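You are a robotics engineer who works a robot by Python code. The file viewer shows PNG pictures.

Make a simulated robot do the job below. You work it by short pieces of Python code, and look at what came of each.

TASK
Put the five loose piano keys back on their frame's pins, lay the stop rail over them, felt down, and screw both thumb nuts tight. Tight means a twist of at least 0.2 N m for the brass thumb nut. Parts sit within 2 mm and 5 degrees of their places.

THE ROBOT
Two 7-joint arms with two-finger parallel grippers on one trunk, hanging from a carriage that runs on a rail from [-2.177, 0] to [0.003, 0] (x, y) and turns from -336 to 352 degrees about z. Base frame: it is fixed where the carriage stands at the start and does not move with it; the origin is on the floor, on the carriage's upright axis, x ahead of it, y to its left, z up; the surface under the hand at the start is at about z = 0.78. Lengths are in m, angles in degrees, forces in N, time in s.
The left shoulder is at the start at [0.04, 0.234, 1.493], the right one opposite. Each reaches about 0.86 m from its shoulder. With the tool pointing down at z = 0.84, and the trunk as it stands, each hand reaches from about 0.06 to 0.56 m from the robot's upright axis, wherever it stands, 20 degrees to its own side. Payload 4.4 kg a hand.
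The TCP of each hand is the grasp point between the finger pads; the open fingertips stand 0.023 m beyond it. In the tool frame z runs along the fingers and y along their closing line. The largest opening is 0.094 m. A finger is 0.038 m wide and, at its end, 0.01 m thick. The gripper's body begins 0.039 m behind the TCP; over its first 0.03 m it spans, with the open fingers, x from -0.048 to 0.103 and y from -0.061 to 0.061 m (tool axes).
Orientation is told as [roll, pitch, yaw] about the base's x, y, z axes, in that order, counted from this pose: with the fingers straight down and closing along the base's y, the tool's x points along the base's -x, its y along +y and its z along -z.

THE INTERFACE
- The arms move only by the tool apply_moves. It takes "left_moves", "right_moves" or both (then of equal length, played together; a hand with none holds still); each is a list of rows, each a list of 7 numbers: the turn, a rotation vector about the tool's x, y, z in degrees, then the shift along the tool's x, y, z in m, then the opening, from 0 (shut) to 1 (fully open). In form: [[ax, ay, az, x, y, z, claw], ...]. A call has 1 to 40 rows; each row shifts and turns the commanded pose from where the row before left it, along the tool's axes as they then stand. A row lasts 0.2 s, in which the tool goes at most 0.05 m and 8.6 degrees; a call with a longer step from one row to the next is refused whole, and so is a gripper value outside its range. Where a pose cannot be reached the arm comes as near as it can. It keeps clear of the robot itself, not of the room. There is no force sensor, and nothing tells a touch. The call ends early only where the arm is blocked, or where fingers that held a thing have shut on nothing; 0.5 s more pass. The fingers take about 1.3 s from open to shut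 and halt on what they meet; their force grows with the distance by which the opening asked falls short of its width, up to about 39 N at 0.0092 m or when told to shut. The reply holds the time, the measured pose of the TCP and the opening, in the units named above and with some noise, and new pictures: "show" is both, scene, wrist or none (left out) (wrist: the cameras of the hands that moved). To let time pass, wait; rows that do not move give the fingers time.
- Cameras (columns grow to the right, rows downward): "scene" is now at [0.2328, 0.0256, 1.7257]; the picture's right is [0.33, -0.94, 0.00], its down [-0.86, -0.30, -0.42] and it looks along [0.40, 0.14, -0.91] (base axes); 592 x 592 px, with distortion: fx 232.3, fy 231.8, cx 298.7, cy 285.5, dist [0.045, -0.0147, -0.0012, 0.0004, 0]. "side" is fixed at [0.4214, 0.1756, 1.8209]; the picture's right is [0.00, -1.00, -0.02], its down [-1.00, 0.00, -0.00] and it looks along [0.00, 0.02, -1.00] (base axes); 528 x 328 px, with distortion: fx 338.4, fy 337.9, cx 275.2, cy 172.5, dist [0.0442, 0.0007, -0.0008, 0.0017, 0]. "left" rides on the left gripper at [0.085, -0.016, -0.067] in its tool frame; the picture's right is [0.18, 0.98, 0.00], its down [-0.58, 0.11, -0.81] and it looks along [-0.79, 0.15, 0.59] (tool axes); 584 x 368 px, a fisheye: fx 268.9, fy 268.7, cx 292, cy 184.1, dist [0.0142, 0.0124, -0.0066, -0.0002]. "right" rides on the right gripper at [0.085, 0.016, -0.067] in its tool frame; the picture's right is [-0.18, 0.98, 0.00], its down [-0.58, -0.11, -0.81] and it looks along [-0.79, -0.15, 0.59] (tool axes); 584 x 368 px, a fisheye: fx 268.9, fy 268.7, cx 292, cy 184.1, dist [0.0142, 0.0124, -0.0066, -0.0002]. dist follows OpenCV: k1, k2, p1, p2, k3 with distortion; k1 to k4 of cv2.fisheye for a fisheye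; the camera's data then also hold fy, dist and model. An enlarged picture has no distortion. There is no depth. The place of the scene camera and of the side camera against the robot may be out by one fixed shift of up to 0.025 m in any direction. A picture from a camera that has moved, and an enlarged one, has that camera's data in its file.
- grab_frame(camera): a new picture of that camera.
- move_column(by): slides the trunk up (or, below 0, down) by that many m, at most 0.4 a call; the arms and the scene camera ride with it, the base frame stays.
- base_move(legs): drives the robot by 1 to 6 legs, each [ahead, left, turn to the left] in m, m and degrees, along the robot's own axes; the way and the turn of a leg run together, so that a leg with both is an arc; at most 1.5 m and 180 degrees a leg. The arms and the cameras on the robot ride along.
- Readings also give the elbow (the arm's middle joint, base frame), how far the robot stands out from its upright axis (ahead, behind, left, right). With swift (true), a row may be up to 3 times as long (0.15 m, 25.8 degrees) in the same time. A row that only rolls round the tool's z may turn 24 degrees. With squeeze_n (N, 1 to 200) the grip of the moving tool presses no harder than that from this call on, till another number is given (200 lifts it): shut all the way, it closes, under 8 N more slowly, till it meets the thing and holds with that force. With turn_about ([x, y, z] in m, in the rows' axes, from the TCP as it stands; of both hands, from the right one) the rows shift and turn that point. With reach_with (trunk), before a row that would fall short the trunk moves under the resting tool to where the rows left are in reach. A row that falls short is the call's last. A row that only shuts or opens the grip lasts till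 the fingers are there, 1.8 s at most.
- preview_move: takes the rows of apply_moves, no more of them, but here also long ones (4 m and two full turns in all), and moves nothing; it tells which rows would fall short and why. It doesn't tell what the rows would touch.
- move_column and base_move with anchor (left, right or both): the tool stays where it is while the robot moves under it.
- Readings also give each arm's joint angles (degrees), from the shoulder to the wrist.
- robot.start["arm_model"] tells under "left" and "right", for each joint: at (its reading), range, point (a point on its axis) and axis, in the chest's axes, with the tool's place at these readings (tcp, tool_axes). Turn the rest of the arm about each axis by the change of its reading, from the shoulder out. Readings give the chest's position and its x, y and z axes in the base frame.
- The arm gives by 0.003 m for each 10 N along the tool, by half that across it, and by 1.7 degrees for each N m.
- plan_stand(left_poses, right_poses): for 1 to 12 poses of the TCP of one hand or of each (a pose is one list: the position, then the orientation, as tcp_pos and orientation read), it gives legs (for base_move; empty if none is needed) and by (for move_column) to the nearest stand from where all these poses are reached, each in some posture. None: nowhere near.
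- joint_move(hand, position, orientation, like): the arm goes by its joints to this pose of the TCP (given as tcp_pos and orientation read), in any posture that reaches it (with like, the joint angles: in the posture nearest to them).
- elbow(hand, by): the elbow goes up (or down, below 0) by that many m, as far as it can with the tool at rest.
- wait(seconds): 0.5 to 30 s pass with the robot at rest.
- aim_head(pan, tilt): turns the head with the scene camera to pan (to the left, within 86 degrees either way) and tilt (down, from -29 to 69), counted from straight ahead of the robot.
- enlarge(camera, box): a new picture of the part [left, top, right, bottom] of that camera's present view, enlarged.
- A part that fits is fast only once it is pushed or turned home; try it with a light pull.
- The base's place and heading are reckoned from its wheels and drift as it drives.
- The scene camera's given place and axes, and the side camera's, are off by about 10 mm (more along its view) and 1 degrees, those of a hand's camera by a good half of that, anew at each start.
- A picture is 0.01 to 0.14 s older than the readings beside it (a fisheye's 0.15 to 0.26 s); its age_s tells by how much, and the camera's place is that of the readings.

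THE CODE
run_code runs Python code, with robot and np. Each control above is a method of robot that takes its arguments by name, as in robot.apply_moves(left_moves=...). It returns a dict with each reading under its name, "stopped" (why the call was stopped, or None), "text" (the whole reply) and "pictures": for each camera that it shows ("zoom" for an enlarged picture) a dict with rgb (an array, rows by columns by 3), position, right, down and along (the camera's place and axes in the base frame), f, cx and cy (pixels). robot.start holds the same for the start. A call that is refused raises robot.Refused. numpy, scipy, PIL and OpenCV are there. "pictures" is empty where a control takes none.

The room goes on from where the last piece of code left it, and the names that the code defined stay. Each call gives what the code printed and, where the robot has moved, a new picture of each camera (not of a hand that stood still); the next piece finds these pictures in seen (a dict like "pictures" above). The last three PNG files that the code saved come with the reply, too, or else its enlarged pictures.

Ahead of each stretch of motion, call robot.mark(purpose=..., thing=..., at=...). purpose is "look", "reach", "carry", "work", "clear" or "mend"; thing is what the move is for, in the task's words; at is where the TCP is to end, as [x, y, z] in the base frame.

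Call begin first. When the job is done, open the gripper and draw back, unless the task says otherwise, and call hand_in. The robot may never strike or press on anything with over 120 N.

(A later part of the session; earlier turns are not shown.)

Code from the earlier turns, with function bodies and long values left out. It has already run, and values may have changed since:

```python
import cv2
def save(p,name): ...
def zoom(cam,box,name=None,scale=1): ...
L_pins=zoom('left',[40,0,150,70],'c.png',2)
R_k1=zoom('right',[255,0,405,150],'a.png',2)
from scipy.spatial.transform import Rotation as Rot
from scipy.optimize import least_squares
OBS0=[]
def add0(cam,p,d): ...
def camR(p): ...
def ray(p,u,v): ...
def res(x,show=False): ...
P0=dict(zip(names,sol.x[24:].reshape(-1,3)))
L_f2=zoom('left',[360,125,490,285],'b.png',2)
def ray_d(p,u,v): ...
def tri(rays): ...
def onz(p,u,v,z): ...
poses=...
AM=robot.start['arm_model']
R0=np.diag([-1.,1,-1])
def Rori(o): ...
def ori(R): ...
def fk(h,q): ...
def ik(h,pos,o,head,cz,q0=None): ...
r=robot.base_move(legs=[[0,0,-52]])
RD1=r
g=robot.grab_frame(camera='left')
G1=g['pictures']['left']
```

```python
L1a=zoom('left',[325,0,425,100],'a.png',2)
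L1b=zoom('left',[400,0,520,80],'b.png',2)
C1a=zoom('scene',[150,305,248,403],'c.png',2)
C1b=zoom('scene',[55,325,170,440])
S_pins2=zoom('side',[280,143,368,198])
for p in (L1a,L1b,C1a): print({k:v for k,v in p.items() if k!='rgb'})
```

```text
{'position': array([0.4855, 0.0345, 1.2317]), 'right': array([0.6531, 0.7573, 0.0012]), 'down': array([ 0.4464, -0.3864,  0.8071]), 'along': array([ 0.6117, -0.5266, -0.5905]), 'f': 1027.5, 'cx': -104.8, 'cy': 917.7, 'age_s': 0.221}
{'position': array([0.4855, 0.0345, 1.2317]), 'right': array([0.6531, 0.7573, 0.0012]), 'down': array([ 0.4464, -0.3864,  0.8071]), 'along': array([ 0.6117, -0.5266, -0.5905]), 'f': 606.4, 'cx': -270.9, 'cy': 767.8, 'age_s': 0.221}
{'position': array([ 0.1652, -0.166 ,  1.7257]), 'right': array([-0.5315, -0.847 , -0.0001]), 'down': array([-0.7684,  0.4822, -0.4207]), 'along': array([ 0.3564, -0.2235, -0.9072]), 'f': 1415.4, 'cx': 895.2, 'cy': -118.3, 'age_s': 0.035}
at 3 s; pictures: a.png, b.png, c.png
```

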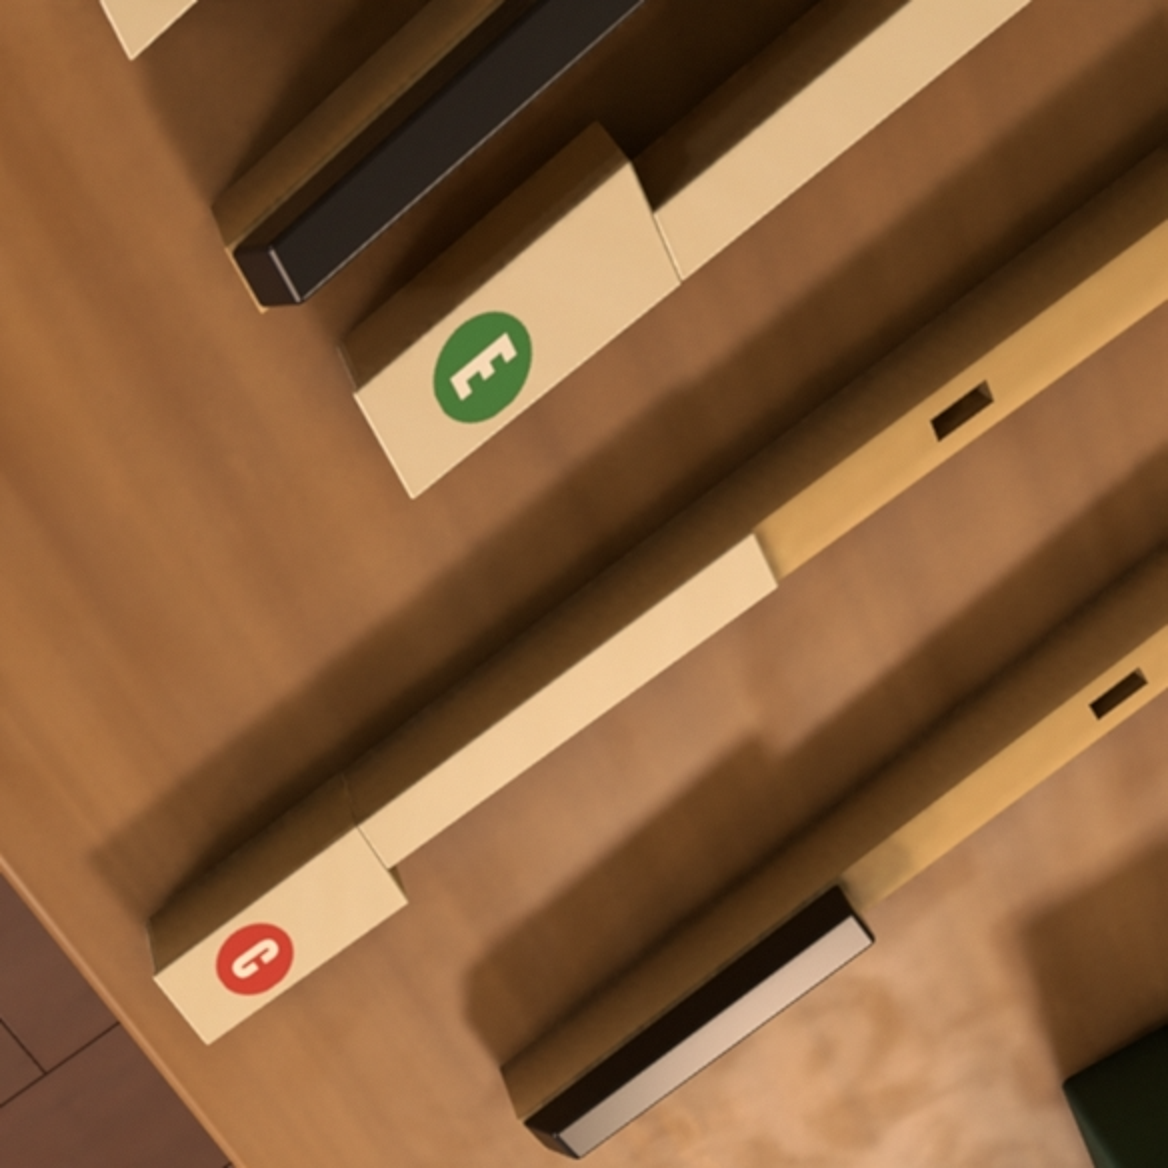

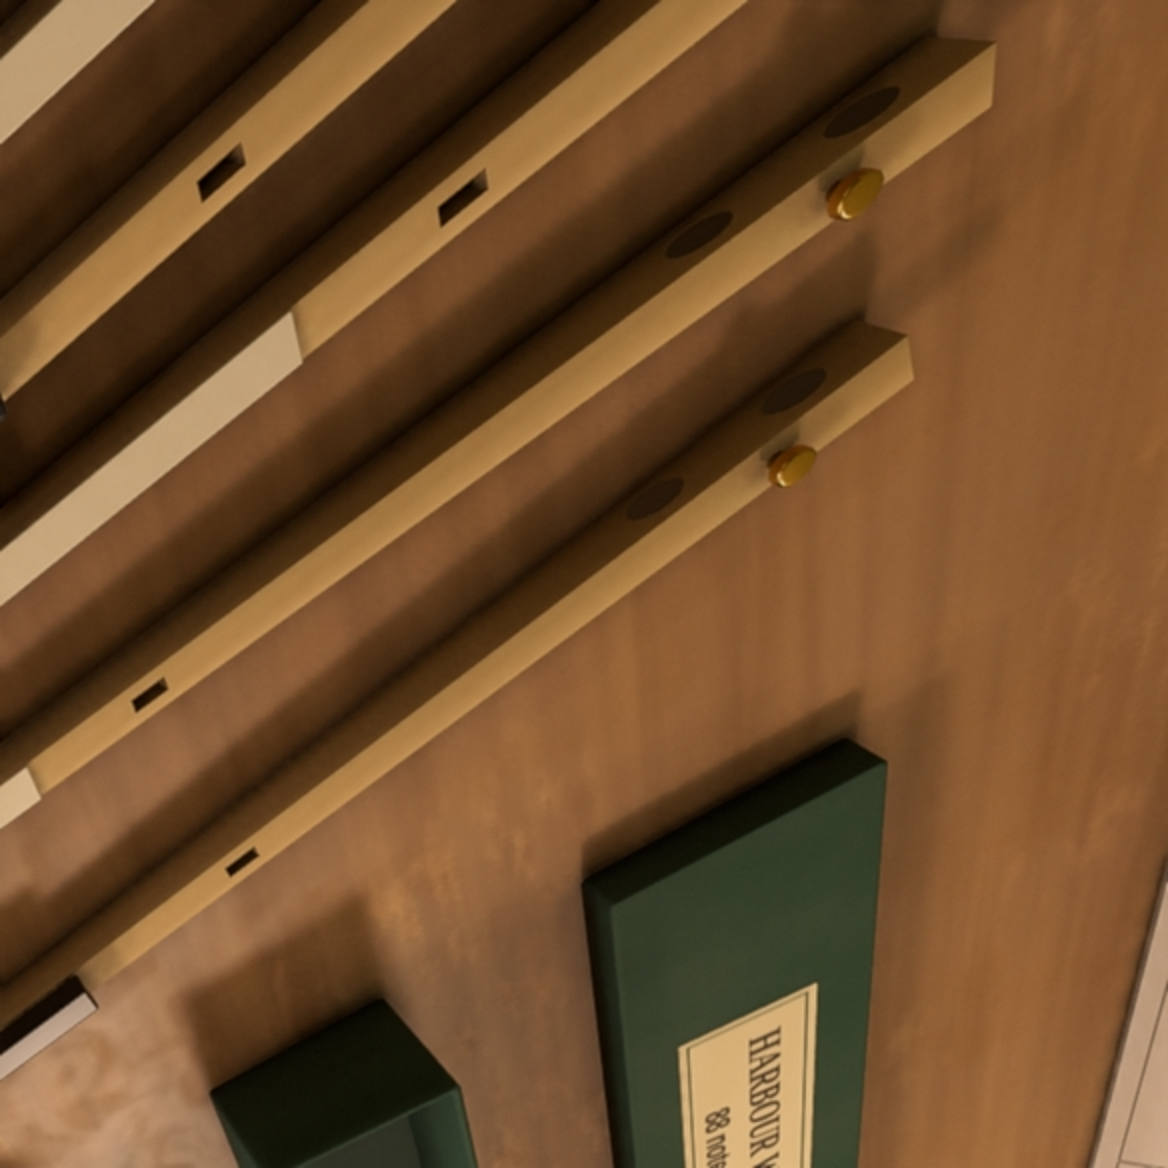

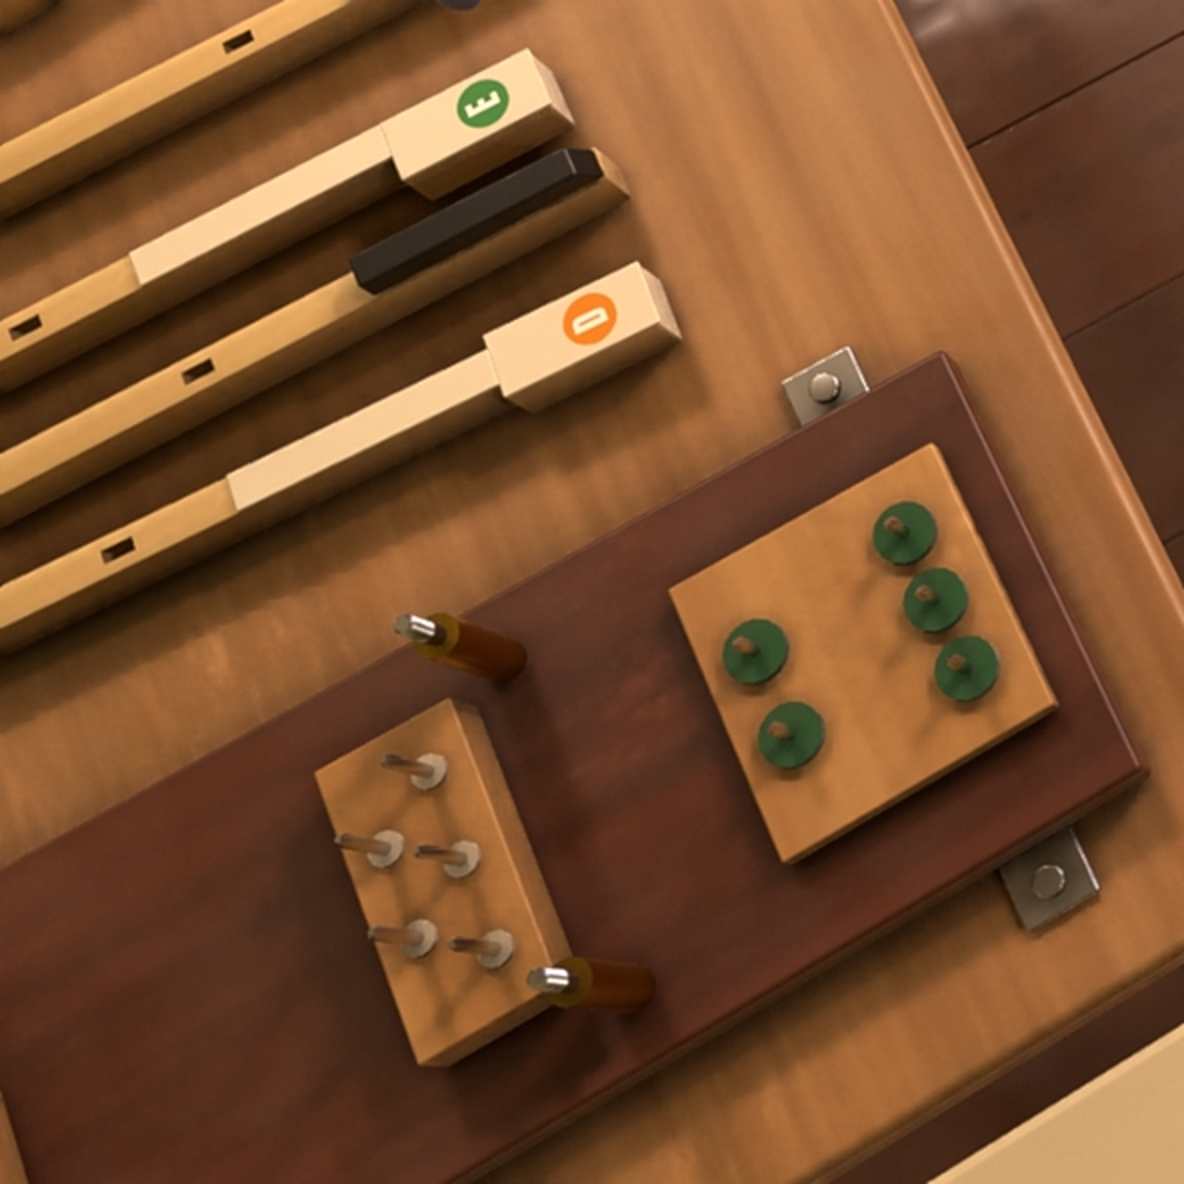

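```python
src = r'''
import numpy as np, cv2
from scipy import ndimage as ndi
from PIL import Image
PV={}; PR={}
def par(n,v,s):
    PV[n]=float(v); PR[n]=(float(v),float(s))
def par6(n,v,sp,sr):
    for i in range(6):
        s=sp if i<3 else sr
        par(f'{n}.{i}',v[i],s[i%3] if np.ndim(s) else s)
def g6(P,n): return np.array([P[f'{n}.{i}'] for i in range(6)])
def rod(v): return cv2.Rodrigues(np.array(v,float))[0]
def camR(p):
    R=np.array([p['right'],p['down'],p['along']]).T
    U,_,V=np.linalg.svd(R); return U@V
class Tr(dict):
    def __init__(s,d): s.d=d; s.used=set()
    def __getitem__(s,k): s.used.add(k); return s.d[k]
# primitives: ('L',a,b,w) line, ('C',c,r,w) horizontal circle, ('S',base,r,h,side,w) cylinder silhouette
def rect(x0,x1,y0,y1,z,w=1,sides='lrbf'):
    o={'l':((x0,y0,z),(x0,y1,z)),'r':((x1,y0,z),(x1,y1,z)),'f':((x0,y0,z),(x1,y0,z)),'b':((x0,y1,z),(x1,y1,z))}
    return [('L',)+o[s]+(w,) for s in sides]
def shape(kind,P):
    E=[];B=[];pts={}
    if kind in 'CDE':
        w=P['kw']/2;h=P['kh'];ti=h+P['kti'];Lb=P['kLb'];Li=P['kLi'];Lh=P['kLh'];Lf=P['kLf'];hw=P['khw']/2
        c={'C':1,'D':0,'E':-1}[kind]*P['khc']
        E+=rect(-w,w,-Li+.002,Lb,h,1,'lrb')+rect(-w,w,-Lh,-Li,ti,1,'lrb')+rect(c-hw,c+hw,-Lf,-Lh,ti,1,'lrf')
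        E+=rect(-P['sw']/2,P['sw']/2,-P['sl']/2,P['sl']/2,h)
        B+=[(-w,w,-Lh,Lb,0,h),(-w,w,-Lh,-Li,0,ti),(c-hw,c+hw,-Lf,-Lh,0,ti)]
        pts=dict(s=(0,0,h),bp=(w,Lb,h),bm=(-w,Lb,h),ip=(w,-Li,ti),im=(-w,-Li,ti),fp=(c+hw,-Lf,ti),fm=(c-hw,-Lf,ti),fmb=(c-hw,-Lf,0))
    elif kind=='B':
        w=P['bw']/2;h=P['bh'];Lb=P['bLb'];Li=P['bLi'];Lf=P['bLf'];t=h+P['bt'];tw=P['btw']/2
        E+=rect(-w,w,-Li+.004,Lb,h,1,'lrb')+rect(-P['sw']/2,P['sw']/2,-P['sl']/2,P['sl']/2,h)
        E+=rect(-tw,tw,-P['bLt'],-Li,t,.3,'lrbf')
        B+=[(-w,w,-Lf,Lb,0,h),(-tw,tw,-P['bLt'],-Li,0,t)]
        pts=dict(s=(0,0,h),bp=(w,Lb,h),bm=(-w,Lb,h),fm=(-w,-Lf,h),fp=(w,-Lf,h),fmb=(-w,-Lf,0),tfp=(tw,-P['bLt'],t),tfm=(-tw,-P['bLt'],t),tbp=(tw,-Li,t),tbm=(-tw,-Li,t))
    elif kind=='F':
        p=P['pit']
        for i,n in enumerate(['C','Cs','D','Ds','E']):
            x=(i-2)*p; y=P['yb'] if i%2 else 0
            E+=[('C',(x,y,P['zw']),P['rw'],1)]
            for s in(-1,1): E+=[('S',(x,y,P['zw']+.001),P['rp'],P['zp']-P['zw']-.004,s,.5)]
            B+=[(x-.0013,x+.0013,y-.0013,y+.0013,0,P['zp'])]
            pts['w'+n]=(x,y,P['zw']);pts['p'+n]=(x,y,P['zp'])
            xf=x if i%2 else (i-2)/2*P['fpit']; yf=P['yfb'] if i%2 else P['yfw']
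            E+=[('C',(xf,yf,P['zg']),P['rg'],1)]
            pts['g'+n]=(xf,yf,P['zg']);pts['f'+n]=(xf,yf,P['zf'])
            B+=[(xf-.002,xf+.002,yf-.002,yf+.002,0,P['zf'])]
        for s,n in((-1,'M'),(1,'P')):
            x=s*P['xpo'];y=P['ypo']
            E+=[('C',(x,y,P['zsh']),P['rsh'],.7),('C',(x,y,P['zst']),P['rstt'],.5)]
            for q in(-1,1): E+=[('S',(x,y,P['zsh']+.001),P['rst'],P['zst']-P['zsh']-.003,q,.5),('S',(x,y,.035),P['rsh'],P['zsh']-.036,q,.4)]
            pts['sh'+n]=(x,y,P['zsh']);pts['t'+n]=(x,y,P['zst'])
            B+=[(x-.0043,x+.0043,y-.0043,y+.0043,0,P['zsh']),(x-.002,x+.002,y-.002,y+.002,0,P['zst'])]
        hw=P['rhw']
        for n in('bal','fr','bk'):
            y0,y1,z=P[n+'0'],P[n+'1'],P[n+'z']
            E+=rect(-hw,hw,y0,y1,z,.5);B+=[(-hw,hw,y0,y1,0,z)]
            pts.update({n+'_pp':(hw,y1,z),n+'_pm':(hw,y0,z),n+'_mp':(-hw,y1,z),n+'_mm':(-hw,y0,z)})
        E+=rect(-P['fehw'],P['fehw'],P['fe0'],P['fe1'],P['fez'],.5);B+=[(-P['fehw'],P['fehw'],P['fe0'],P['fe1'],0,P['fez'])]
    elif kind=='R':
        w=P['Rw']/2;l=P['Rl']/2;h=P['Rh']
        E+=rect(-w,w,-l,l,h,.4)+[('C',(0,s*P['Rs'],h),P['Rr'],1) for s in(-1,1)]
        B+=[(-w,w,-l,l,0,h)];pts=dict(h1=(0,P['Rs'],h),h2=(0,-P['Rs'],h))
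    elif kind=='N':
        h=P['Nh'];E+=[('C',(0,0,h),P['Nr'],1),('C',(0,0,h),P['NR'],.4)]
        pts=dict(c=(0,0,h));B+=[(-.009,.009,-.009,.009,0,h)]
    return E,B,pts
OBJ={}   # name -> (kind, posefun(P,view)->(R,t))
VIEWS={}
def on_table(n):
    return lambda P,v:(rod([0,0,P[n+'.a']]),np.array([P[n+'.x'],P[n+'.y'],P['zt']]))
def tool_pose(P,v):
    e=g6(P,'ep'+v['ep']); return rod(e[3:])@v['Rt'], v['pt']+e[:3]
def cam_pose(P,v):
    m=g6(P,v['cam'])
    if 'Rt' in v:
        Rt,pt=tool_pose(P,v); R=Rt@v['Rtc']; t=pt+Rt@v['ptc']
    else:
        R=v['R'];t=v['p']['position']
        if v['ep'] is not None:
            e=g6(P,'ep'+v['ep']); R=rod(e[3:])@R; t=t+e[:3]
    t=t+R@m[:3]; R=R@rod(m[3:])
    if v.get('old'):
        Rb=rod([0,0,P['old.a']]); R=Rb@R; t=Rb@t+[P['old.x'],P['old.y'],0]
    return R,t
def prim_pts(e,s,cl):
    if e[0]=='L':
        a=np.array(e[1]);b=np.array(e[2]);return a+s[:,None]*(b-a)
    if e[0]=='C':
        return np.array(e[1])+e[2]*np.c_[np.cos(2*np.pi*s),np.sin(2*np.pi*s),0*s]
    b=np.array(e[1]);d=cl[:2]-b[:2];D=np.linalg.norm(d);a=np.arctan2(d[1],d[0])+e[4]*np.arccos(min(e[2]/D,1))
    return b+[e[2]*np.cos(a),e[2]*np.sin(a),0]+s[:,None]*np.array([0,0,e[3]])
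def rel(P,v,o):
    Rc,tc=cam_pose(P,v);Ro,to=OBJ[o][1](P,v)
    return Rc.T@Ro,Rc.T@(to-tc),Ro.T@(tc-to)
def pj(v,Xc):
    p=v['p'];z=np.maximum(Xc[:,2],1e-4)
    return np.c_[p['f']*Xc[:,0]/z+p['cx'],p['f']*Xc[:,1]/z+p['cy']]
def hand_boxes(gap):
    g=gap/2
    return [(-.020,.020,g-.001,g+.011,0,.024),(-.020,.020,-g-.011,-g+.001,0,.024),(-.021,.021,g-.001,g+.016,-.04,.004),(-.021,.021,-g-.016,-g+.001,-.04,.004),(-.048,.032,-.055,.055,-.1,-.036)]
def occl(P,v,Xc):
    hid=np.zeros(len(Xc),bool);L=[]
    for o in v['objs']+v.get('occ',[]):
        R,t,cl=rel(P,v,o);L.append((R,t,cl,shape(OBJ[o][0],P)[1]))
    Rc,tc=cam_pose(P,v)
    hands=list(v.get('hands',[]))
    if 'Rt' in v: hands.append(tool_pose(P,v)+(v['gap'],False))
    for Rt,pt,gap,big in hands:
        bb=hand_boxes(gap)+([(-.055,.055,-.065,.065,-.22,-.036),(0,.11,-.04,.04,-.13,-.045)] if big else [])
        L.append((Rc.T@Rt,Rc.T@(pt-tc),Rt.T@(tc-pt),bb))
    for R,t,cl,B in L:
        X=(Xc-t)@R;d=X-cl;n=np.linalg.norm(d,axis=1);d=np.where(abs(d)<1e-12,1e-12,d)
        for b in B:
            lo=(np.array(b[0::2])+1e-4-cl)/d;hi=(np.array(b[1::2])-1e-4-cl)/d
            t0=np.minimum(lo,hi).max(1);t1=np.maximum(lo,hi).min(1)
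            hid|=(t0<t1)&(t0>0)&(t0<1-3e-4/n)
    return hid
def samples(P,v,o,step=5):
    R,t,cl=rel(P,v,o);E=shape(OBJ[o][0],P)[0];H,W=v['p']['rgb'].shape[:2];out=[]
    for i,e in enumerate(E):
        s=np.linspace(0,1,1200 if e[0]=='L' else 200);Xc=prim_pts(e,s,cl)@R.T+t;uv=pj(v,Xc)
        ok=(Xc[:,2]>.01)&(uv[:,0]>4)&(uv[:,0]<W-4)&(uv[:,1]>4)&(uv[:,1]<H-4)
        if e[0]!='C': ok&=(np.linalg.norm(uv-uv[0],axis=1)>2.5)&(np.linalg.norm(uv-uv[-1],axis=1)>2.5)
        if ok.sum()<2: continue
        dl=np.r_[0,np.linalg.norm(np.diff(uv,axis=0),axis=1)]*ok*np.r_[0,ok[:-1]];cum=np.cumsum(dl)
        st=max(min(step,cum[-1]/4),cum[-1]/24,2)
        idx=np.unique(np.searchsorted(cum,np.arange(st/2,cum[-1],st)))
        if len(idx)==0: continue
        s=s[idx];Xc=Xc[idx];uv=uv[idx]
        tg=pj(v,prim_pts(e,s+1e-4,cl)@R.T+t)-uv;tg/=np.linalg.norm(tg,axis=1)[:,None]+1e-15
        out.append([i,s,uv,tg,Xc,e])
    if not out: return []
    hid=occl(P,v,np.vstack([q[4] for q in out]));k=0;res=[]
    for i,s,uv,tg,Xc,e in out:
        m=~hid[k:k+len(s)];k+=len(s)
        if e[0]=='C' and OBJ[o][0]=='F':
            d=cl-np.array(e[1]);d/=np.linalg.norm(d)
            m&=(np.cos(2*np.pi*s)*d[0]+np.sin(2*np.pi*s)*d[1])<0.06
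        for (x0,y0,x1,y1) in v.get('mask',[]): m&=~((uv[:,0]>x0/2)&(uv[:,0]<x1/2)&(uv[:,1]>y0/2)&(uv[:,1]<y1/2))
        if m.any(): res.append((i,s[m],uv[m],tg[m],e[-1]))
    return res
def assoc(vn,rng=3,thr=3.0):
    v=VIEWS[vn]
    if 'img' not in v: v['img']=[ndi.spline_filter(ndi.gaussian_filter(v['p']['rgb'][:,:,c].astype(float),0.6),3) for c in range(3)]
    v['ed']={};n=0
    ks=np.arange(-rng-1,rng+1.01,.25)
    for o in v['objs']:
        L=[]
        for i,s,uv,tg,w in samples(PV,v,o):
            nr=np.c_[-tg[:,1],tg[:,0]]
            Q=uv[:,None,None,:]+ks[None,:,None,None]*nr[:,None,None,:]+np.array([-1.2,0,1.2])[None,None,:,None]*tg[:,None,None,:]-0.5
            pr=np.stack([ndi.map_coordinates(im,[Q[...,1],Q[...,0]],order=3,prefilter=False,mode='nearest').mean(2) for im in v['img']],-1)
            g=np.linalg.norm(np.gradient(pr,.25,axis=1),axis=2)
            pk=(g[:,1:-1]>=g[:,:-2])&(g[:,1:-1]>g[:,2:])&(abs(ks[1:-1])<=rng)
            sc=g[:,1:-1]*pk*np.exp(-.5*(ks[1:-1]/(rng*.8))**2);j=sc.argmax(1)+1;r=np.arange(len(s))
            ok=(sc.max(1)>0)&(g[r,j]>thr)
            a,b,c=g[r,j-1],g[r,j],g[r,j+1];off=ks[j]+.25*.5*(a-c)/np.minimum(a-2*b+c,-1e-9)
            if ok.any(): L.append((i,s[ok],(uv+off[:,None]*nr)[ok],nr[ok],w*np.clip(b[ok]/12,.3,1)));n+=ok.sum()
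        if L: v['ed'][o]=L
    return n
def block(P,v,o):
    R,t,cl=rel(P,v,o);E,_,pts=shape(OBJ[o][0],P);r=[]
    L=v.get('ed',{}).get(o,[])
    if L:
        X=np.vstack([prim_pts(E[i],s,cl) for i,s,_,_,_ in L])
        r.append(((pj(v,X@R.T+t)-np.vstack([l[2] for l in L]))*np.vstack([l[3] for l in L])).sum(1)*np.concatenate([l[4] for l in L])/0.5)
    pp=[(k,u) for (oo,k),u in v.get('pts',{}).items() if oo==o]
    if pp: r.append(((pj(v,np.array([pts[k] for k,u in pp])@R.T+t)-np.array([u for k,u in pp])/2)/1.0).ravel())
    return np.concatenate(r) if r else np.zeros(0)
COV={}
def solve(vns,free=None,it=4,c=1.0,verbose=True):
    for _ in range(it):
        blocks=[];used=set()
        for vn in vns:
            v=VIEWS[vn]
            for o in v['objs']:
                T=Tr(PV);r=block(T,v,o)
                if len(r):
                    u=[k for k in T.used if free is None or free(k)];blocks.append((vn,v,o,r,u));used|=set(u)
        ns=sorted(used);ix={k:i for i,k in enumerate(ns)}
        sg=np.array([PR[k][1] for k in ns]);H=np.diag(1/sg**2);b=np.array([(PV[k]-PR[k][0]) for k in ns])/sg**2
        for vn,v,o,r,u in blocks:
            if not u: continue
            J=np.zeros((len(r),len(u)))
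            for j,k in enumerate(u):
                PV[k]+=1e-6;J[:,j]=(block(PV,v,o)-r)/1e-6;PV[k]-=1e-6
            w=1/(1+(r/c)**2);ii=[ix[k] for k in u]
            H[np.ix_(ii,ii)]+=J.T@(J*w[:,None]);b[ii]+=J.T@(r*w)
        d=-np.linalg.solve(H,b)
        for k in ns: PV[k]+=d[ix[k]]
    C=np.linalg.inv(H);COV.clear();COV.update(ns=ns,C=C,sd=dict(zip(ns,np.sqrt(np.diag(C)))))
    if verbose:
        print(' '.join('%s:%d/%.2f'%(vn,len(r),np.median(abs(r))*.5) for vn in vns for r in [np.concatenate([block(PV,VIEWS[vn],o) for o in VIEWS[vn]['objs']])] if len(r)))
def overlay(vn,name,sc=2):
    v=VIEWS[vn];im=cv2.resize(v['p']['rgb'],None,fx=sc,fy=sc,interpolation=cv2.INTER_CUBIC)
    im=(255*(im/255.)**.7).astype(np.uint8)
    for o in v['objs']:
        for i,s,uv,tg,w in samples(PV,v,o):
            for q,t in zip(uv,tg):
                a=((q-t*1.2)*sc-.5)*16;b=((q+t*1.2)*sc-.5)*16
                cv2.line(im,tuple(int(x) for x in a),tuple(int(x) for x in b),(0,255,255),1,cv2.LINE_AA,4)
    Image.fromarray(im).save(name)
'''
open('mdl.py','w').write(src); exec(src)
mm=1e-3
for n,v in dict(kw=12.5,kh=22,kti=1.8,kLb=186,kLi=36.5,kLh=121.5,kLf=173.5,khw=22.4,khc=4.8,sw=4.6,sl=9.7,bw=12.5,bh=22,bLb=167.5,bLi=57,bLf=136,bLt=131,bt=12,btw=9.5,
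  pit=14.25,yb=18,zw=41.2,rw=5,rp=2,zp=70,fpit=23.9,yfb=-94,yfw=-147.7,zg=29.3,rg=9.7,zf=47.3,xpo=54.4,ypo=-24.4,zsh=68.3,rsh=6.4,zst=91,rst=3,rstt=2.6,rhw=46,
  bal0=-12,bal1=30,balz=39,fr0=-166,fr1=-77.6,frz=25,bk0=141,bk1=186,bkz=36,fehw=42,fe0=148,fe1=180,fez=39,Rw=18,Rl=135,Rh=11,Rs=54.5,Rr=3.8,Nh=13.5,Nr=3.2,NR=13).items(): par(n,v*mm,2*mm)
for n in('bkz','fez'): PR[n]=(PR[n][0],.006)
par('zt',.775,.01)
def addobj(n,kind,x,y,a):
    par(n+'.x',x,.02);par(n+'.y',y,.02);par(n+'.a',a,.1 if kind!='N' else .001);OBJ[n]=(kind,on_table(n))
addobj('F','F',.4341,.1299,0)
for n in('C','D','E','B1','B2'):
    s=P0['s'+n];b=(P0[n+'_bp']+P0[n+'_bm'])/2-s; addobj(n,n[0],s[0],s[1],np.arctan2(-b[0],b[1]))
c=(P0['rh1']+P0['rh2'])/2;b=P0['rh1']-c;addobj('R','R',c[0],c[1],np.arctan2(-b[0],b[1]))
addobj('N1','N',*P0['n1'][:2],0);addobj('N2','N',*P0['n2'][:2],0)
for c in('side','scene'): par6(c,np.zeros(6),.012,.015)
for c in('left','right'): par6(c,np.zeros(6),.004,.008)
par('old.x',0,.002);par('old.y',0,.002);par('old.a',0,.005)
ALL=['F','C','D','E','B1','B2','R','N1','N2']
# nominal camera in tool, from readings
for h,rd,p in (('left',robot.start,L_pins),('left',RD1,L1a),('right',robot.start,R_k1)):
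    Rt=Rori(rd[h+'_orientation']); print(h,Rt.T@(p['position']-np.array(rd[h+'_tcp_pos']))); print((Rt.T@camR(p)).T)
```

```text
left [ 0.0834 -0.0146 -0.0677]
[[ 0.1843  0.9829  0.0012]
 [-0.5816  0.1101 -0.806 ]
 [-0.7923  0.1478  0.592 ]]
left [ 0.0841 -0.0161 -0.0683]
[[ 0.1826  0.9832 -0.0009]
 [-0.5793  0.1068 -0.8081]
 [-0.7944  0.1481  0.589 ]]
right [ 0.0848  0.0166 -0.0676]
[[-0.1822  0.9833  0.0013]
 [-0.5824 -0.1069 -0.8058]
 [-0.7922 -0.1476  0.5922]]
at 3 s; pictures: none, as the robot has not moved
```

```python
NOM={'left':(camR(dict(right=[.183,.983,0],down=[-.581,.108,-.807],along=[-.793,.148,.591])),np.array([.0846,-.0158,-.0674])),
     'right':(camR(dict(right=[-.183,.983,0],down=[-.581,-.108,-.807],along=[-.793,-.148,.591])),np.array([.0846,.0158,-.0674]))}
def meas_pose(h,rd,p=None):
    Rt=Rori(rd[h+'_orientation']);pt=np.array(rd[h+'_tcp_pos'])
    if p is not None:
        R2=camR(p)@NOM[h][0].T; Rt=Rot.from_matrix([Rt,R2]).mean().as_matrix(); pt=(pt+p['position']-R2@NOM[h][1])/2
    return Rt,pt
def addview(vn,cam,p,ep=None,rd=None,objs=None,old=False,**kw):
    v=dict(cam=cam,p=p,ep=None if cam=='side' else cam[0]+str(ep),objs=list(objs or ALL),old=old,pts={},**kw)
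    if cam in NOM:
        same=[u for u in VIEWS.values() if u['ep']==v['ep']]
        v['Rt'],v['pt']=(same[0]['Rt'],same[0]['pt']) if same else meas_pose(cam,rd,p)
        v['Rtc'],v['ptc']=NOM[cam];v['gap']=rd[cam+'_finger_gap']
    else:
        v['R']=camR(p)
        if rd is not None: v['hands']=[meas_pose(h,rd)+(rd[h+'_finger_gap'],True) for h in('left','right')]
    if v['ep'] is not None and f"ep{v['ep']}.0" not in PV: par6('ep'+v['ep'],np.zeros(6),.0004,.001)
    VIEWS[vn]=v;return v
G=globals()
for vn in 'S_pins S_k1 S_k2 S_k3 S_k4 S_rail S_nuts S_back C_pins C_a L_pins L_nuts L_k1 L_f1 R_k1 R_k2'.split():
    addview(vn,dict(S='side',C='scene',L='left',R='right')[vn[0]],G[vn],0,robot.start,old=vn[0]!='S')
for vn in 'L1a L1b C1a C1b S_pins2'.split():
    addview(vn,dict(S='side',C='scene',L='left')[vn[0]],G[vn],1,RD1)
def pname(k):
    if k in('n1','n2'): return ('N'+k[1],'c')
    if k[:2]=='rh': return('R',k[1:])
    if k in('sC','sD','sE','sB1','sB2'): return(k[1:],'s')
    if k[0]=='l': return None
    if k[0] in 'BCDE': return tuple(k.split('_'))
    return('F',k)
for c,p,k,u,v in OBS0:
    vn=[n for n in VIEWS if VIEWS[n]['p'] is p][0]
    if pname(k): VIEWS[vn]['pts'][pname(k)]=(u*2,v*2)
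def pts(vn,**d):
    for k,u in d.items(): VIEWS[vn]['pts'][pname(k)]=u
pts('L1a',D_fp=(131,60),E_fm=(354,396),E_fp=(413,499),sC=(962,411),sB2=(1118,694),C_fm=(153,977),C_fp=(208,1045),C_im=(754,533),C_ip=(778,584),B1_fm=(224,248),B1_fp=(261,313),B1_tfm=(270,249),B1_tfp=(300,303),B2_tfm=(557,1135),B2_tfp=(579,1159),B2_tbp=(873,940),B2_tbm=(856,915),B2_fmb=(501,1070),C_fmb=(149,918))
pts('L1b',sB1=(221,173),sE=(463,198),sC=(150,695),sB2=(242,862),C_bm=(996,43),C_bp=(992,105),B2_bm=(907,335),B2_bp=(914,378))
pts('C1a',sC=(238,42),sE=(25,326),sB1=(198,370),sD=(118,549),D_fp=(638,261),D_fm=(659,321),E_fp=(527,48),gE=(904,533),gC=(966,667),gCs=(790,735),wE=(429,770),wC=(495,947),tP=(404,624),tM=(537,979),pE=(383,762),pC=(452,944),pDs=(337,840),pCs=(371,934),B1_tfm=(575,176),B1_tfp=(566,149),B1_tbp=(351,260),B1_tbm=(359,285),D_fmb=(682,337))
import time
t=time.time();solve(list(VIEWS),it=5,c=3);print(time.time()-t)
for rng in(3,2,1.5):
    for vn in VIEWS: assoc(vn,rng)
    solve(list(VIEWS),it=2);print(time.time()-t)
def show(f=lambda k:'.' not in k): print('  '.join('%s=%.2f(%.2f)'%(k,PV[k]*1e3,COV['sd'].get(k,0)*1e3) for k in PV if f(k)))
show(lambda k:True)
overlay('C1a','a.png');overlay('L_pins','b.png');overlay('R_k1','c.png')
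```

```text
S_pins:52/0.12 S_k1:14/0.10 S_k2:18/0.15 S_k3:16/0.07 S_k4:12/0.08 S_rail:4/0.11 S_nuts:4/0.06 C_pins:50/0.13 C_a:34/0.07 L_pins:48/0.21 L_nuts:16/0.14 L_k1:34/0.09 R_k1:38/0.12 R_k2:36/0.12 L1a:38/0.14 L1b:16/0.08 C1a:46/0.15
0.5274181365966797
S_pins:326/0.08 S_k1:324/0.10 S_k2:245/0.11 S_k3:248/0.09 S_k4:196/0.10 S_rail:126/0.06 S_nuts:213/0.10 S_back:296/0.09 C_pins:474/0.11 C_a:666/0.09 L_pins:337/0.08 L_nuts:262/0.09 L_k1:641/0.08 L_f1:369/0.08 R_k1:687/0.07 R_k2:621/0.11 L1a:503/0.07 L1b:379/0.06 C1a:776/0.10 C1b:470/0.07 S_pins2:351/0.09
2.326181411743164
S_pins:313/0.07 S_k1:324/0.09 S_k2:263/0.10 S_k3:247/0.09 S_k4:196/0.09 S_rail:126/0.05 S_nuts:213/0.10 S_back:304/0.08 C_pins:474/0.11 C_a:656/0.08 L_pins:336/0.08 L_nuts:261/0.08 L_k1:649/0.08 L_f1:376/0.08 R_k1:688/0.07 R_k2:642/0.10 L1a:504/0.06 L1b:377/0.06 C1a:777/0.09 C1b:491/0.07 S_pins2:353/0.08
3.724433660507202
S_pins:313/0.07 S_k1:324/0.09 S_k2:256/0.10 S_k3:247/0.09 S_k4:196/0.10 S_rail:126/0.05 S_nuts:213/0.10 S_back:293/0.06 C_pins:477/0.11 C_a:653/0.07 L_pins:335/0.08 L_nuts:260/0.09 L_k1:653/0.08 L_f1:376/0.08 R_k1:689/0.07 R_k2:625/0.11 L1a:504/0.06 L1b:377/0.05 C1a:776/0.10 C1b:482/0.06 S_pins2:353/0.08
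5.064928770065308
kw=12.80(0.04)  kh=21.52(0.35)  kti=1.53(0.04)  kLb=185.57(0.54)  kLi=36.69(0.11)  kLh=121.50(2.00)  kLf=173.44(0.50)  khw=22.69(0.07)  khc=4.75(0.03)  sw=4.55(0.04)  sl=9.69(0.06)  bw=12.76(0.04)  bh=21.66(0.35)  bLb=167.43(0.49)  bLi=57.11(0.22)  bLf=136.19(0.43)  bLt=129.72(0.39)  bt=11.86(0.10)  btw=9.50(0.10)  pit=14.23(0.04)  yb=18.19(0.07)  zw=39.90(0.39)  rw=4.98(0.02)  rp=1.96(0.04)  zp=69.66(0.57)  fpit=23.73(0.08)  yfb=-94.02(0.28)  yfw=-147.62(0.43)  zg=29.59(0.38)  rg=9.49(0.04)  zf=46.61(0.71)  xpo=54.52(0.16)  ypo=-24.20(0.09)  zsh=68.41(0.44)  rsh=6.48(0.05)  zst=90.20(0.50)  rst=3.00(0.07)  rstt=3.04(0.09)  rhw=46.31(0.14)  bal0=-12.14(0.06)  bal1=30.26(0.10)  balz=37.49(0.38)  fr0=-165.92(0.49)  fr1=-77.15(0.23)  frz=25.41(0.38)  bk0=141.70(0.42)  bk1=186.06(0.55)  bkz=35.87(0.44)  fehw=41.86(0.14)  fe0=148.13(0.44)  fe1=181.84(0.53)  fez=39.14(0.43)  Rw=17.74(0.13)  Rl=137.26(0.49)  Rh=9.40(0.39)  Rs=54.47(0.17)  Rr=3.64(0.05)  Nh=12.50(0.38)  Nr=3.18(0.03)  NR=12.85(0.06)  zt=776.46(2.93)  F.x=434.91(1.98)  F.y=126.56(2.02)  F.a=-0.08(3.92)  C.x=728.24(2.39)  C.y=108.65(2.73)  C.a=20.86(3.93)  D.x=582.41(2.25)  D.y=193.67(2.38)  D.a=-43.77(3.93)  E.x=667.51(2.39)  E.y=198.33(2.61)  E.a=5.78(3.93)  B1.x=624.79(2.26)  B1.y=154.88(2.46)  B1.a=0.80(3.93)  B2.x=801.36(2.54)  B2.y=117.52(2.96)  B2.a=144.51(3.95)  R.x=742.38(3.10)  R.y=482.97(3.12)  R.a=-73.70(4.05)  N1.x=596.18(2.74)  N1.y=418.31(2.66)  N1.a=0.00(1.00)  N2.x=522.41(2.77)  N2.y=458.15(2.57)  N2.a=0.00(1.00)  side.0=-0.43(2.16)  side.1=-8.25(2.18)  side.2=6.68(3.07)  side.3=-5.40(0.90)  side.4=-2.97(0.79)  side.5=-4.77(3.92)  scene.0=-4.23(1.82)  scene.1=-4.65(2.14)  scene.2=20.44(2.75)  scene.3=10.52(0.89)  scene.4=-2.86(1.85)  scene.5=-20.28(3.59)  left.0=-1.75(1.97)  left.1=-1.30(2.42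)  left.2=-8.54(2.25)  left.3=13.90(0.83)  left.4=1.75(3.19)  left.5=-2.46(2.43)  right.0=-1.17(2.12)  right.1=3.23(2.39)  right.2=7.23(2.23)  right.3=-4.16(1.10)  right.4=-5.21(3.29)  right.5=10.31(2.50)  old.x=1.57(1.61)  old.y=0.10(1.57)  old.a=0.19(0.91)  eps0.0=-0.04(0.37)  eps0.1=0.07(0.37)  eps0.2=0.07(0.34)  eps0.3=-0.12(0.75)  eps0.4=0.45(0.76)  eps0.5=-0.04(0.84)  epl0.0=0.02(0.37)  epl0.1=-0.04(0.37)  epl0.2=0.12(0.32)  epl0.3=-0.33(0.77)  epl0.4=0.19(0.76)  epl0.5=0.35(0.85)  epr0.0=0.07(0.40)  epr0.1=-0.03(0.40)  epr0.2=-0.02(0.40)  epr0.3=0.08(0.99)  epr0.4=-0.06(0.99)  epr0.5=-0.15(0.99)  epl1.0=-0.06(0.37)  epl1.1=0.08(0.37)  epl1.2=-0.08(0.32)  epl1.3=0.19(0.76)  epl1.4=-0.21(0.78)  epl1.5=-0.29(0.85)  eps1.0=-0.02(0.37)  eps1.1=-0.07(0.37)  eps1.2=-0.09(0.34)  eps1.3=-0.33(0.76)  eps1.4=-0.40(0.75)  eps1.5=0.13(0.84)
at 3 s; pictures: a.png, b.png, c.png
```

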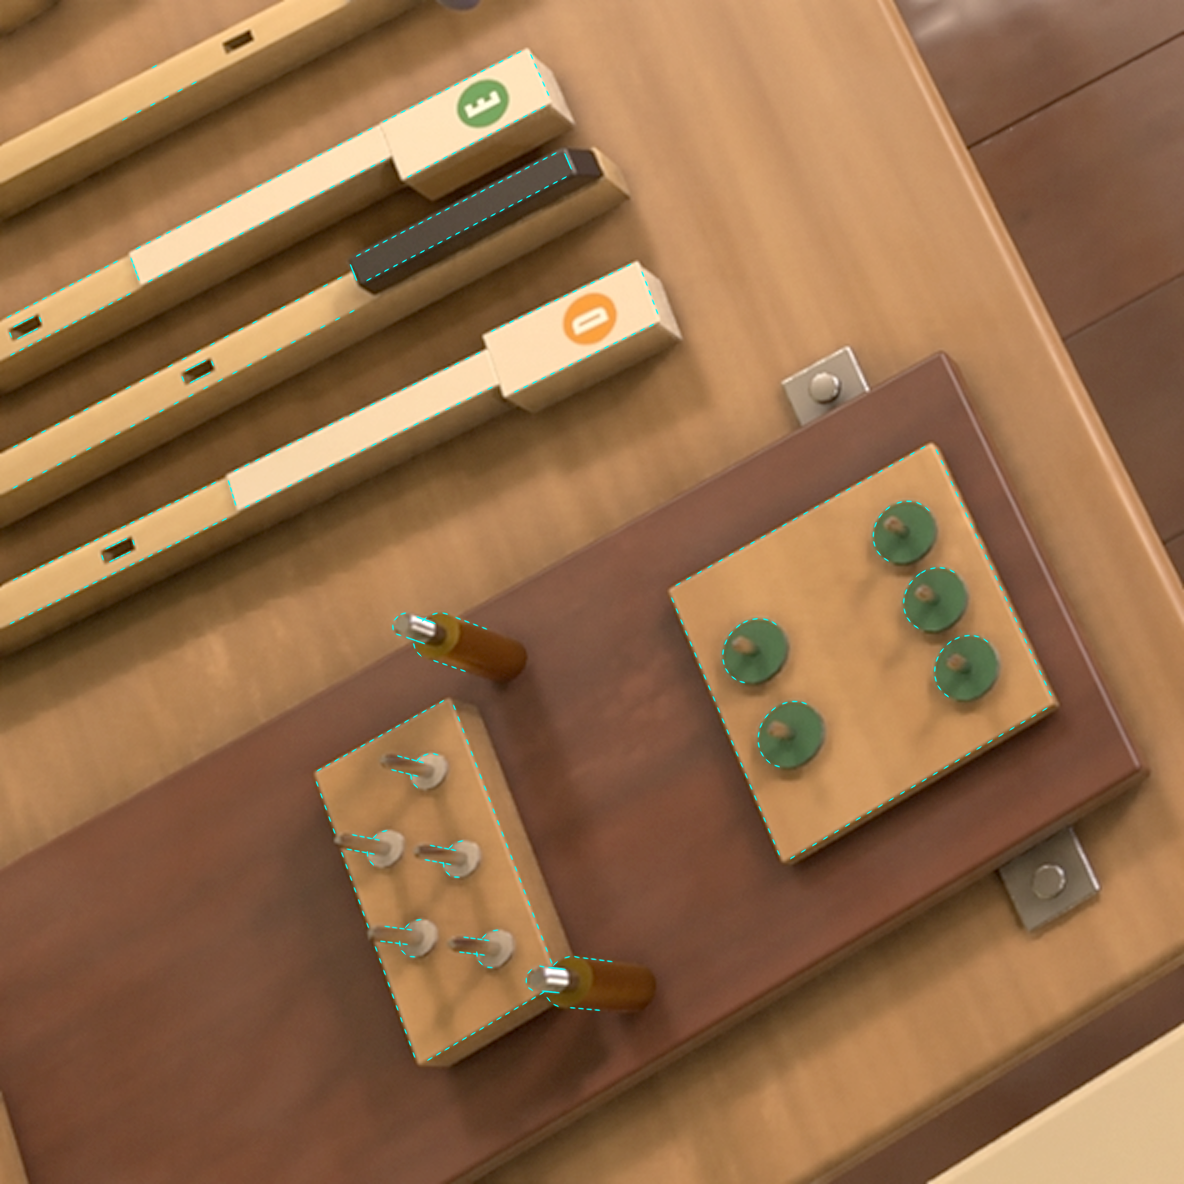

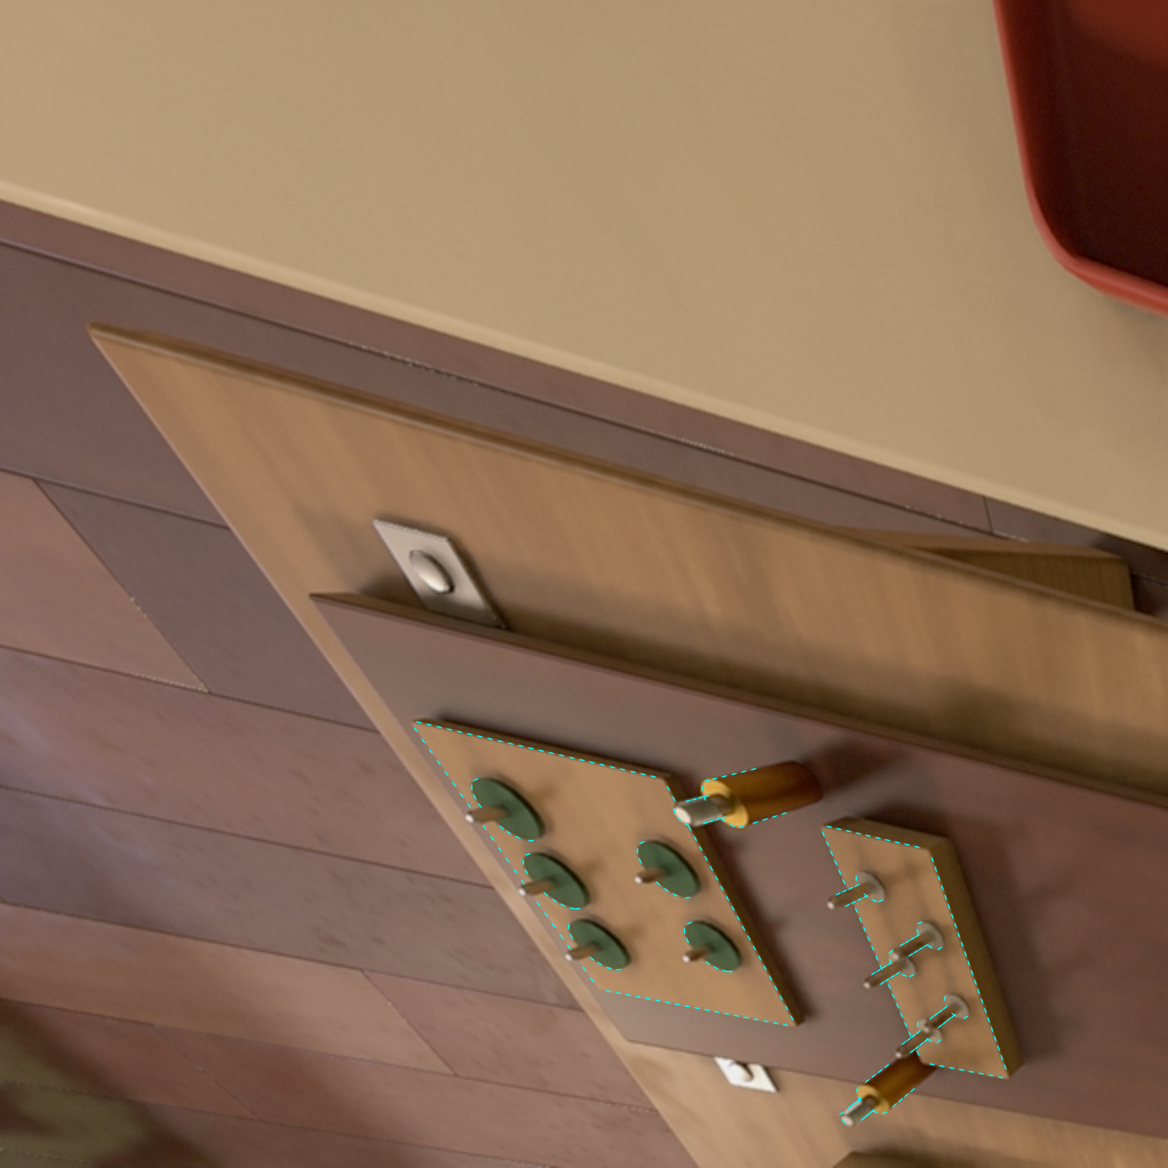

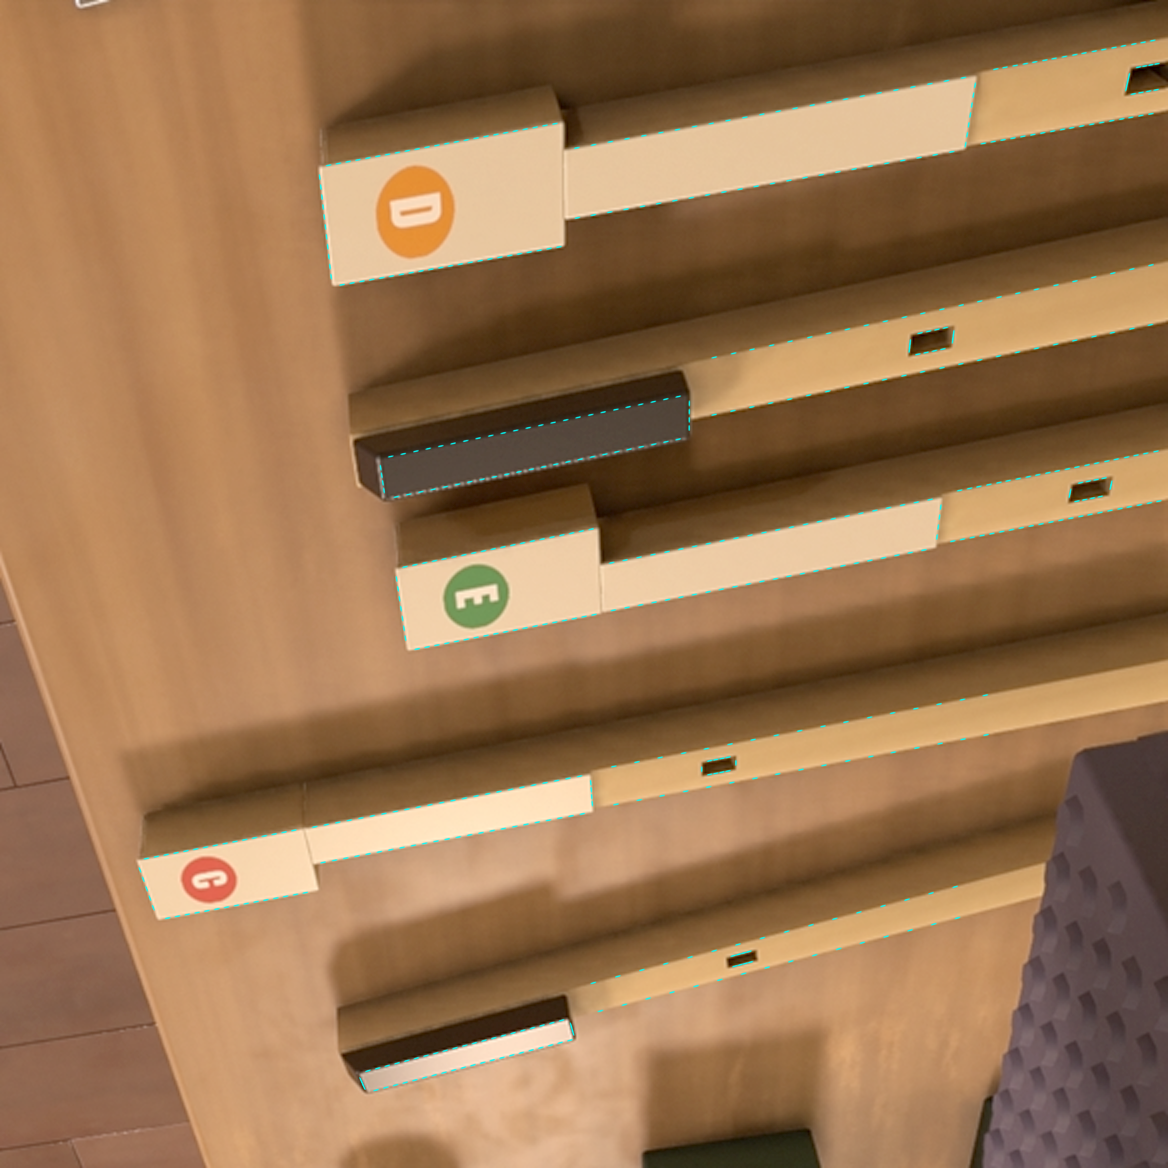

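```python
def tool_ray(vn,u,v_):
    v=VIEWS[vn];Rc,tc=cam_pose(PV,v);Rt,pt=tool_pose(PV,v);p=v['p']
    d=Rt.T@Rc@np.array([(u/2-p['cx'])/p['f'],(v_/2-p['cy'])/p['f'],1]);return Rt.T@(tc-pt),d/np.linalg.norm(d)
for vn,u,v_ in(('L_f2',352,160),('L_f2',154,428),('L_f1',831,136),('L_f1',860,430)):
    o,d=tool_ray(vn,u,v_);print(o,o+d*(0.023-o[2])/d[2])
robot.mark(purpose='reach',thing='piano key D',at=[0.55,-0.02,0.963])
r=robot.move_column(by=-0.2);print(r['text']);RD2=r
```

```text
Traceback (most recent call last):
  File "code16", line 6, in <module>
    o,d=tool_ray(vn,u,v_);print(o,o+d*(0.023-o[2])/d[2])
        ~~~~~~~~^^^^^^^^^
  File "code16", line 3, in tool_ray
    v=VIEWS[vn];Rc,tc=cam_pose(PV,v);Rt,pt=tool_pose(PV,v);p=v['p']
      ~~~~~^^^^
KeyError: 'L_f2'
at 3 s; pictures: none, as the robot has not moved
```

```python
addview('L_f2','left',L_f2,0,robot.start,old=True)
def tool_ray(vn,u,v_):
    v=VIEWS[vn];p=v['p'];m=g6(PV,v['cam'])
    d=v['Rtc']@rod(m[3:])@np.array([(u/2-p['cx'])/p['f'],(v_/2-p['cy'])/p['f'],1]);return v['ptc']+v['Rtc']@m[:3],d/np.linalg.norm(d)
def fingers():
  for vn,u,v_ in(('L_f2',352,160),('L_f2',154,428),('L_f1',831,136),('L_f1',860,430)):
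    o,d=tool_ray(vn,u,v_);print(o,o+d*(0.023-o[2])/d[2])
fingers()
robot.mark(purpose='reach',thing='piano key D',at=[0.55,-0.02,0.963])
r=robot.move_column(by=-0.2);print(r['text']);RD2=r
```

```text
[ 0.0918 -0.0189 -0.0714] [0.0149 0.0546 0.023 ]
[ 0.0918 -0.0189 -0.0714] [-0.0228  0.0548  0.023 ]
[ 0.0918 -0.0189 -0.0714] [ 0.015  -0.0418  0.023 ]
[ 0.0918 -0.0189 -0.0714] [-0.0209 -0.0413  0.023 ]
time_s: 5.9
left_tcp_pos: [0.5501, -0.0222, 0.9655]
left_orientation: [0.0, 0.0, -51.5]
left_finger_gap: 0.094
left_joint angles: [-2.6, 48.0, 1.5, 120.2, 51.5, -108.3, 22.2]
left_elbow: [0.4379, 0.2725, 1.0407]
right_tcp_pos: [0.3405, -0.3905, 0.9432]
right_orientation: [-0.2, 0.0, -51.4]
right_finger_gap: 0.0941
right_joint angles: [50.5, 6.4, -63.0, 81.1, 47.1, -100.8, 60.8]
right_elbow: [0.0176, -0.4224, 1.0657]
trunk travel left (down, up): [-0.43, 0.34]
robot x, y, heading: [-0.0022, -0.0008, -51.3]
stands out: [0.569, 0.094, 0.595, 0.325]
chest position: [0.0019, 0.0007, 1.2936]
chest axes: [[0.6241, -0.7813, 0.0001], [0.7813, 0.6241, 0.0], [-0.0001, 0.0, 1.0]]
head pan, tilt: [19.3, 65.1]
at 6 s; pictures: scene, right, left, side
```

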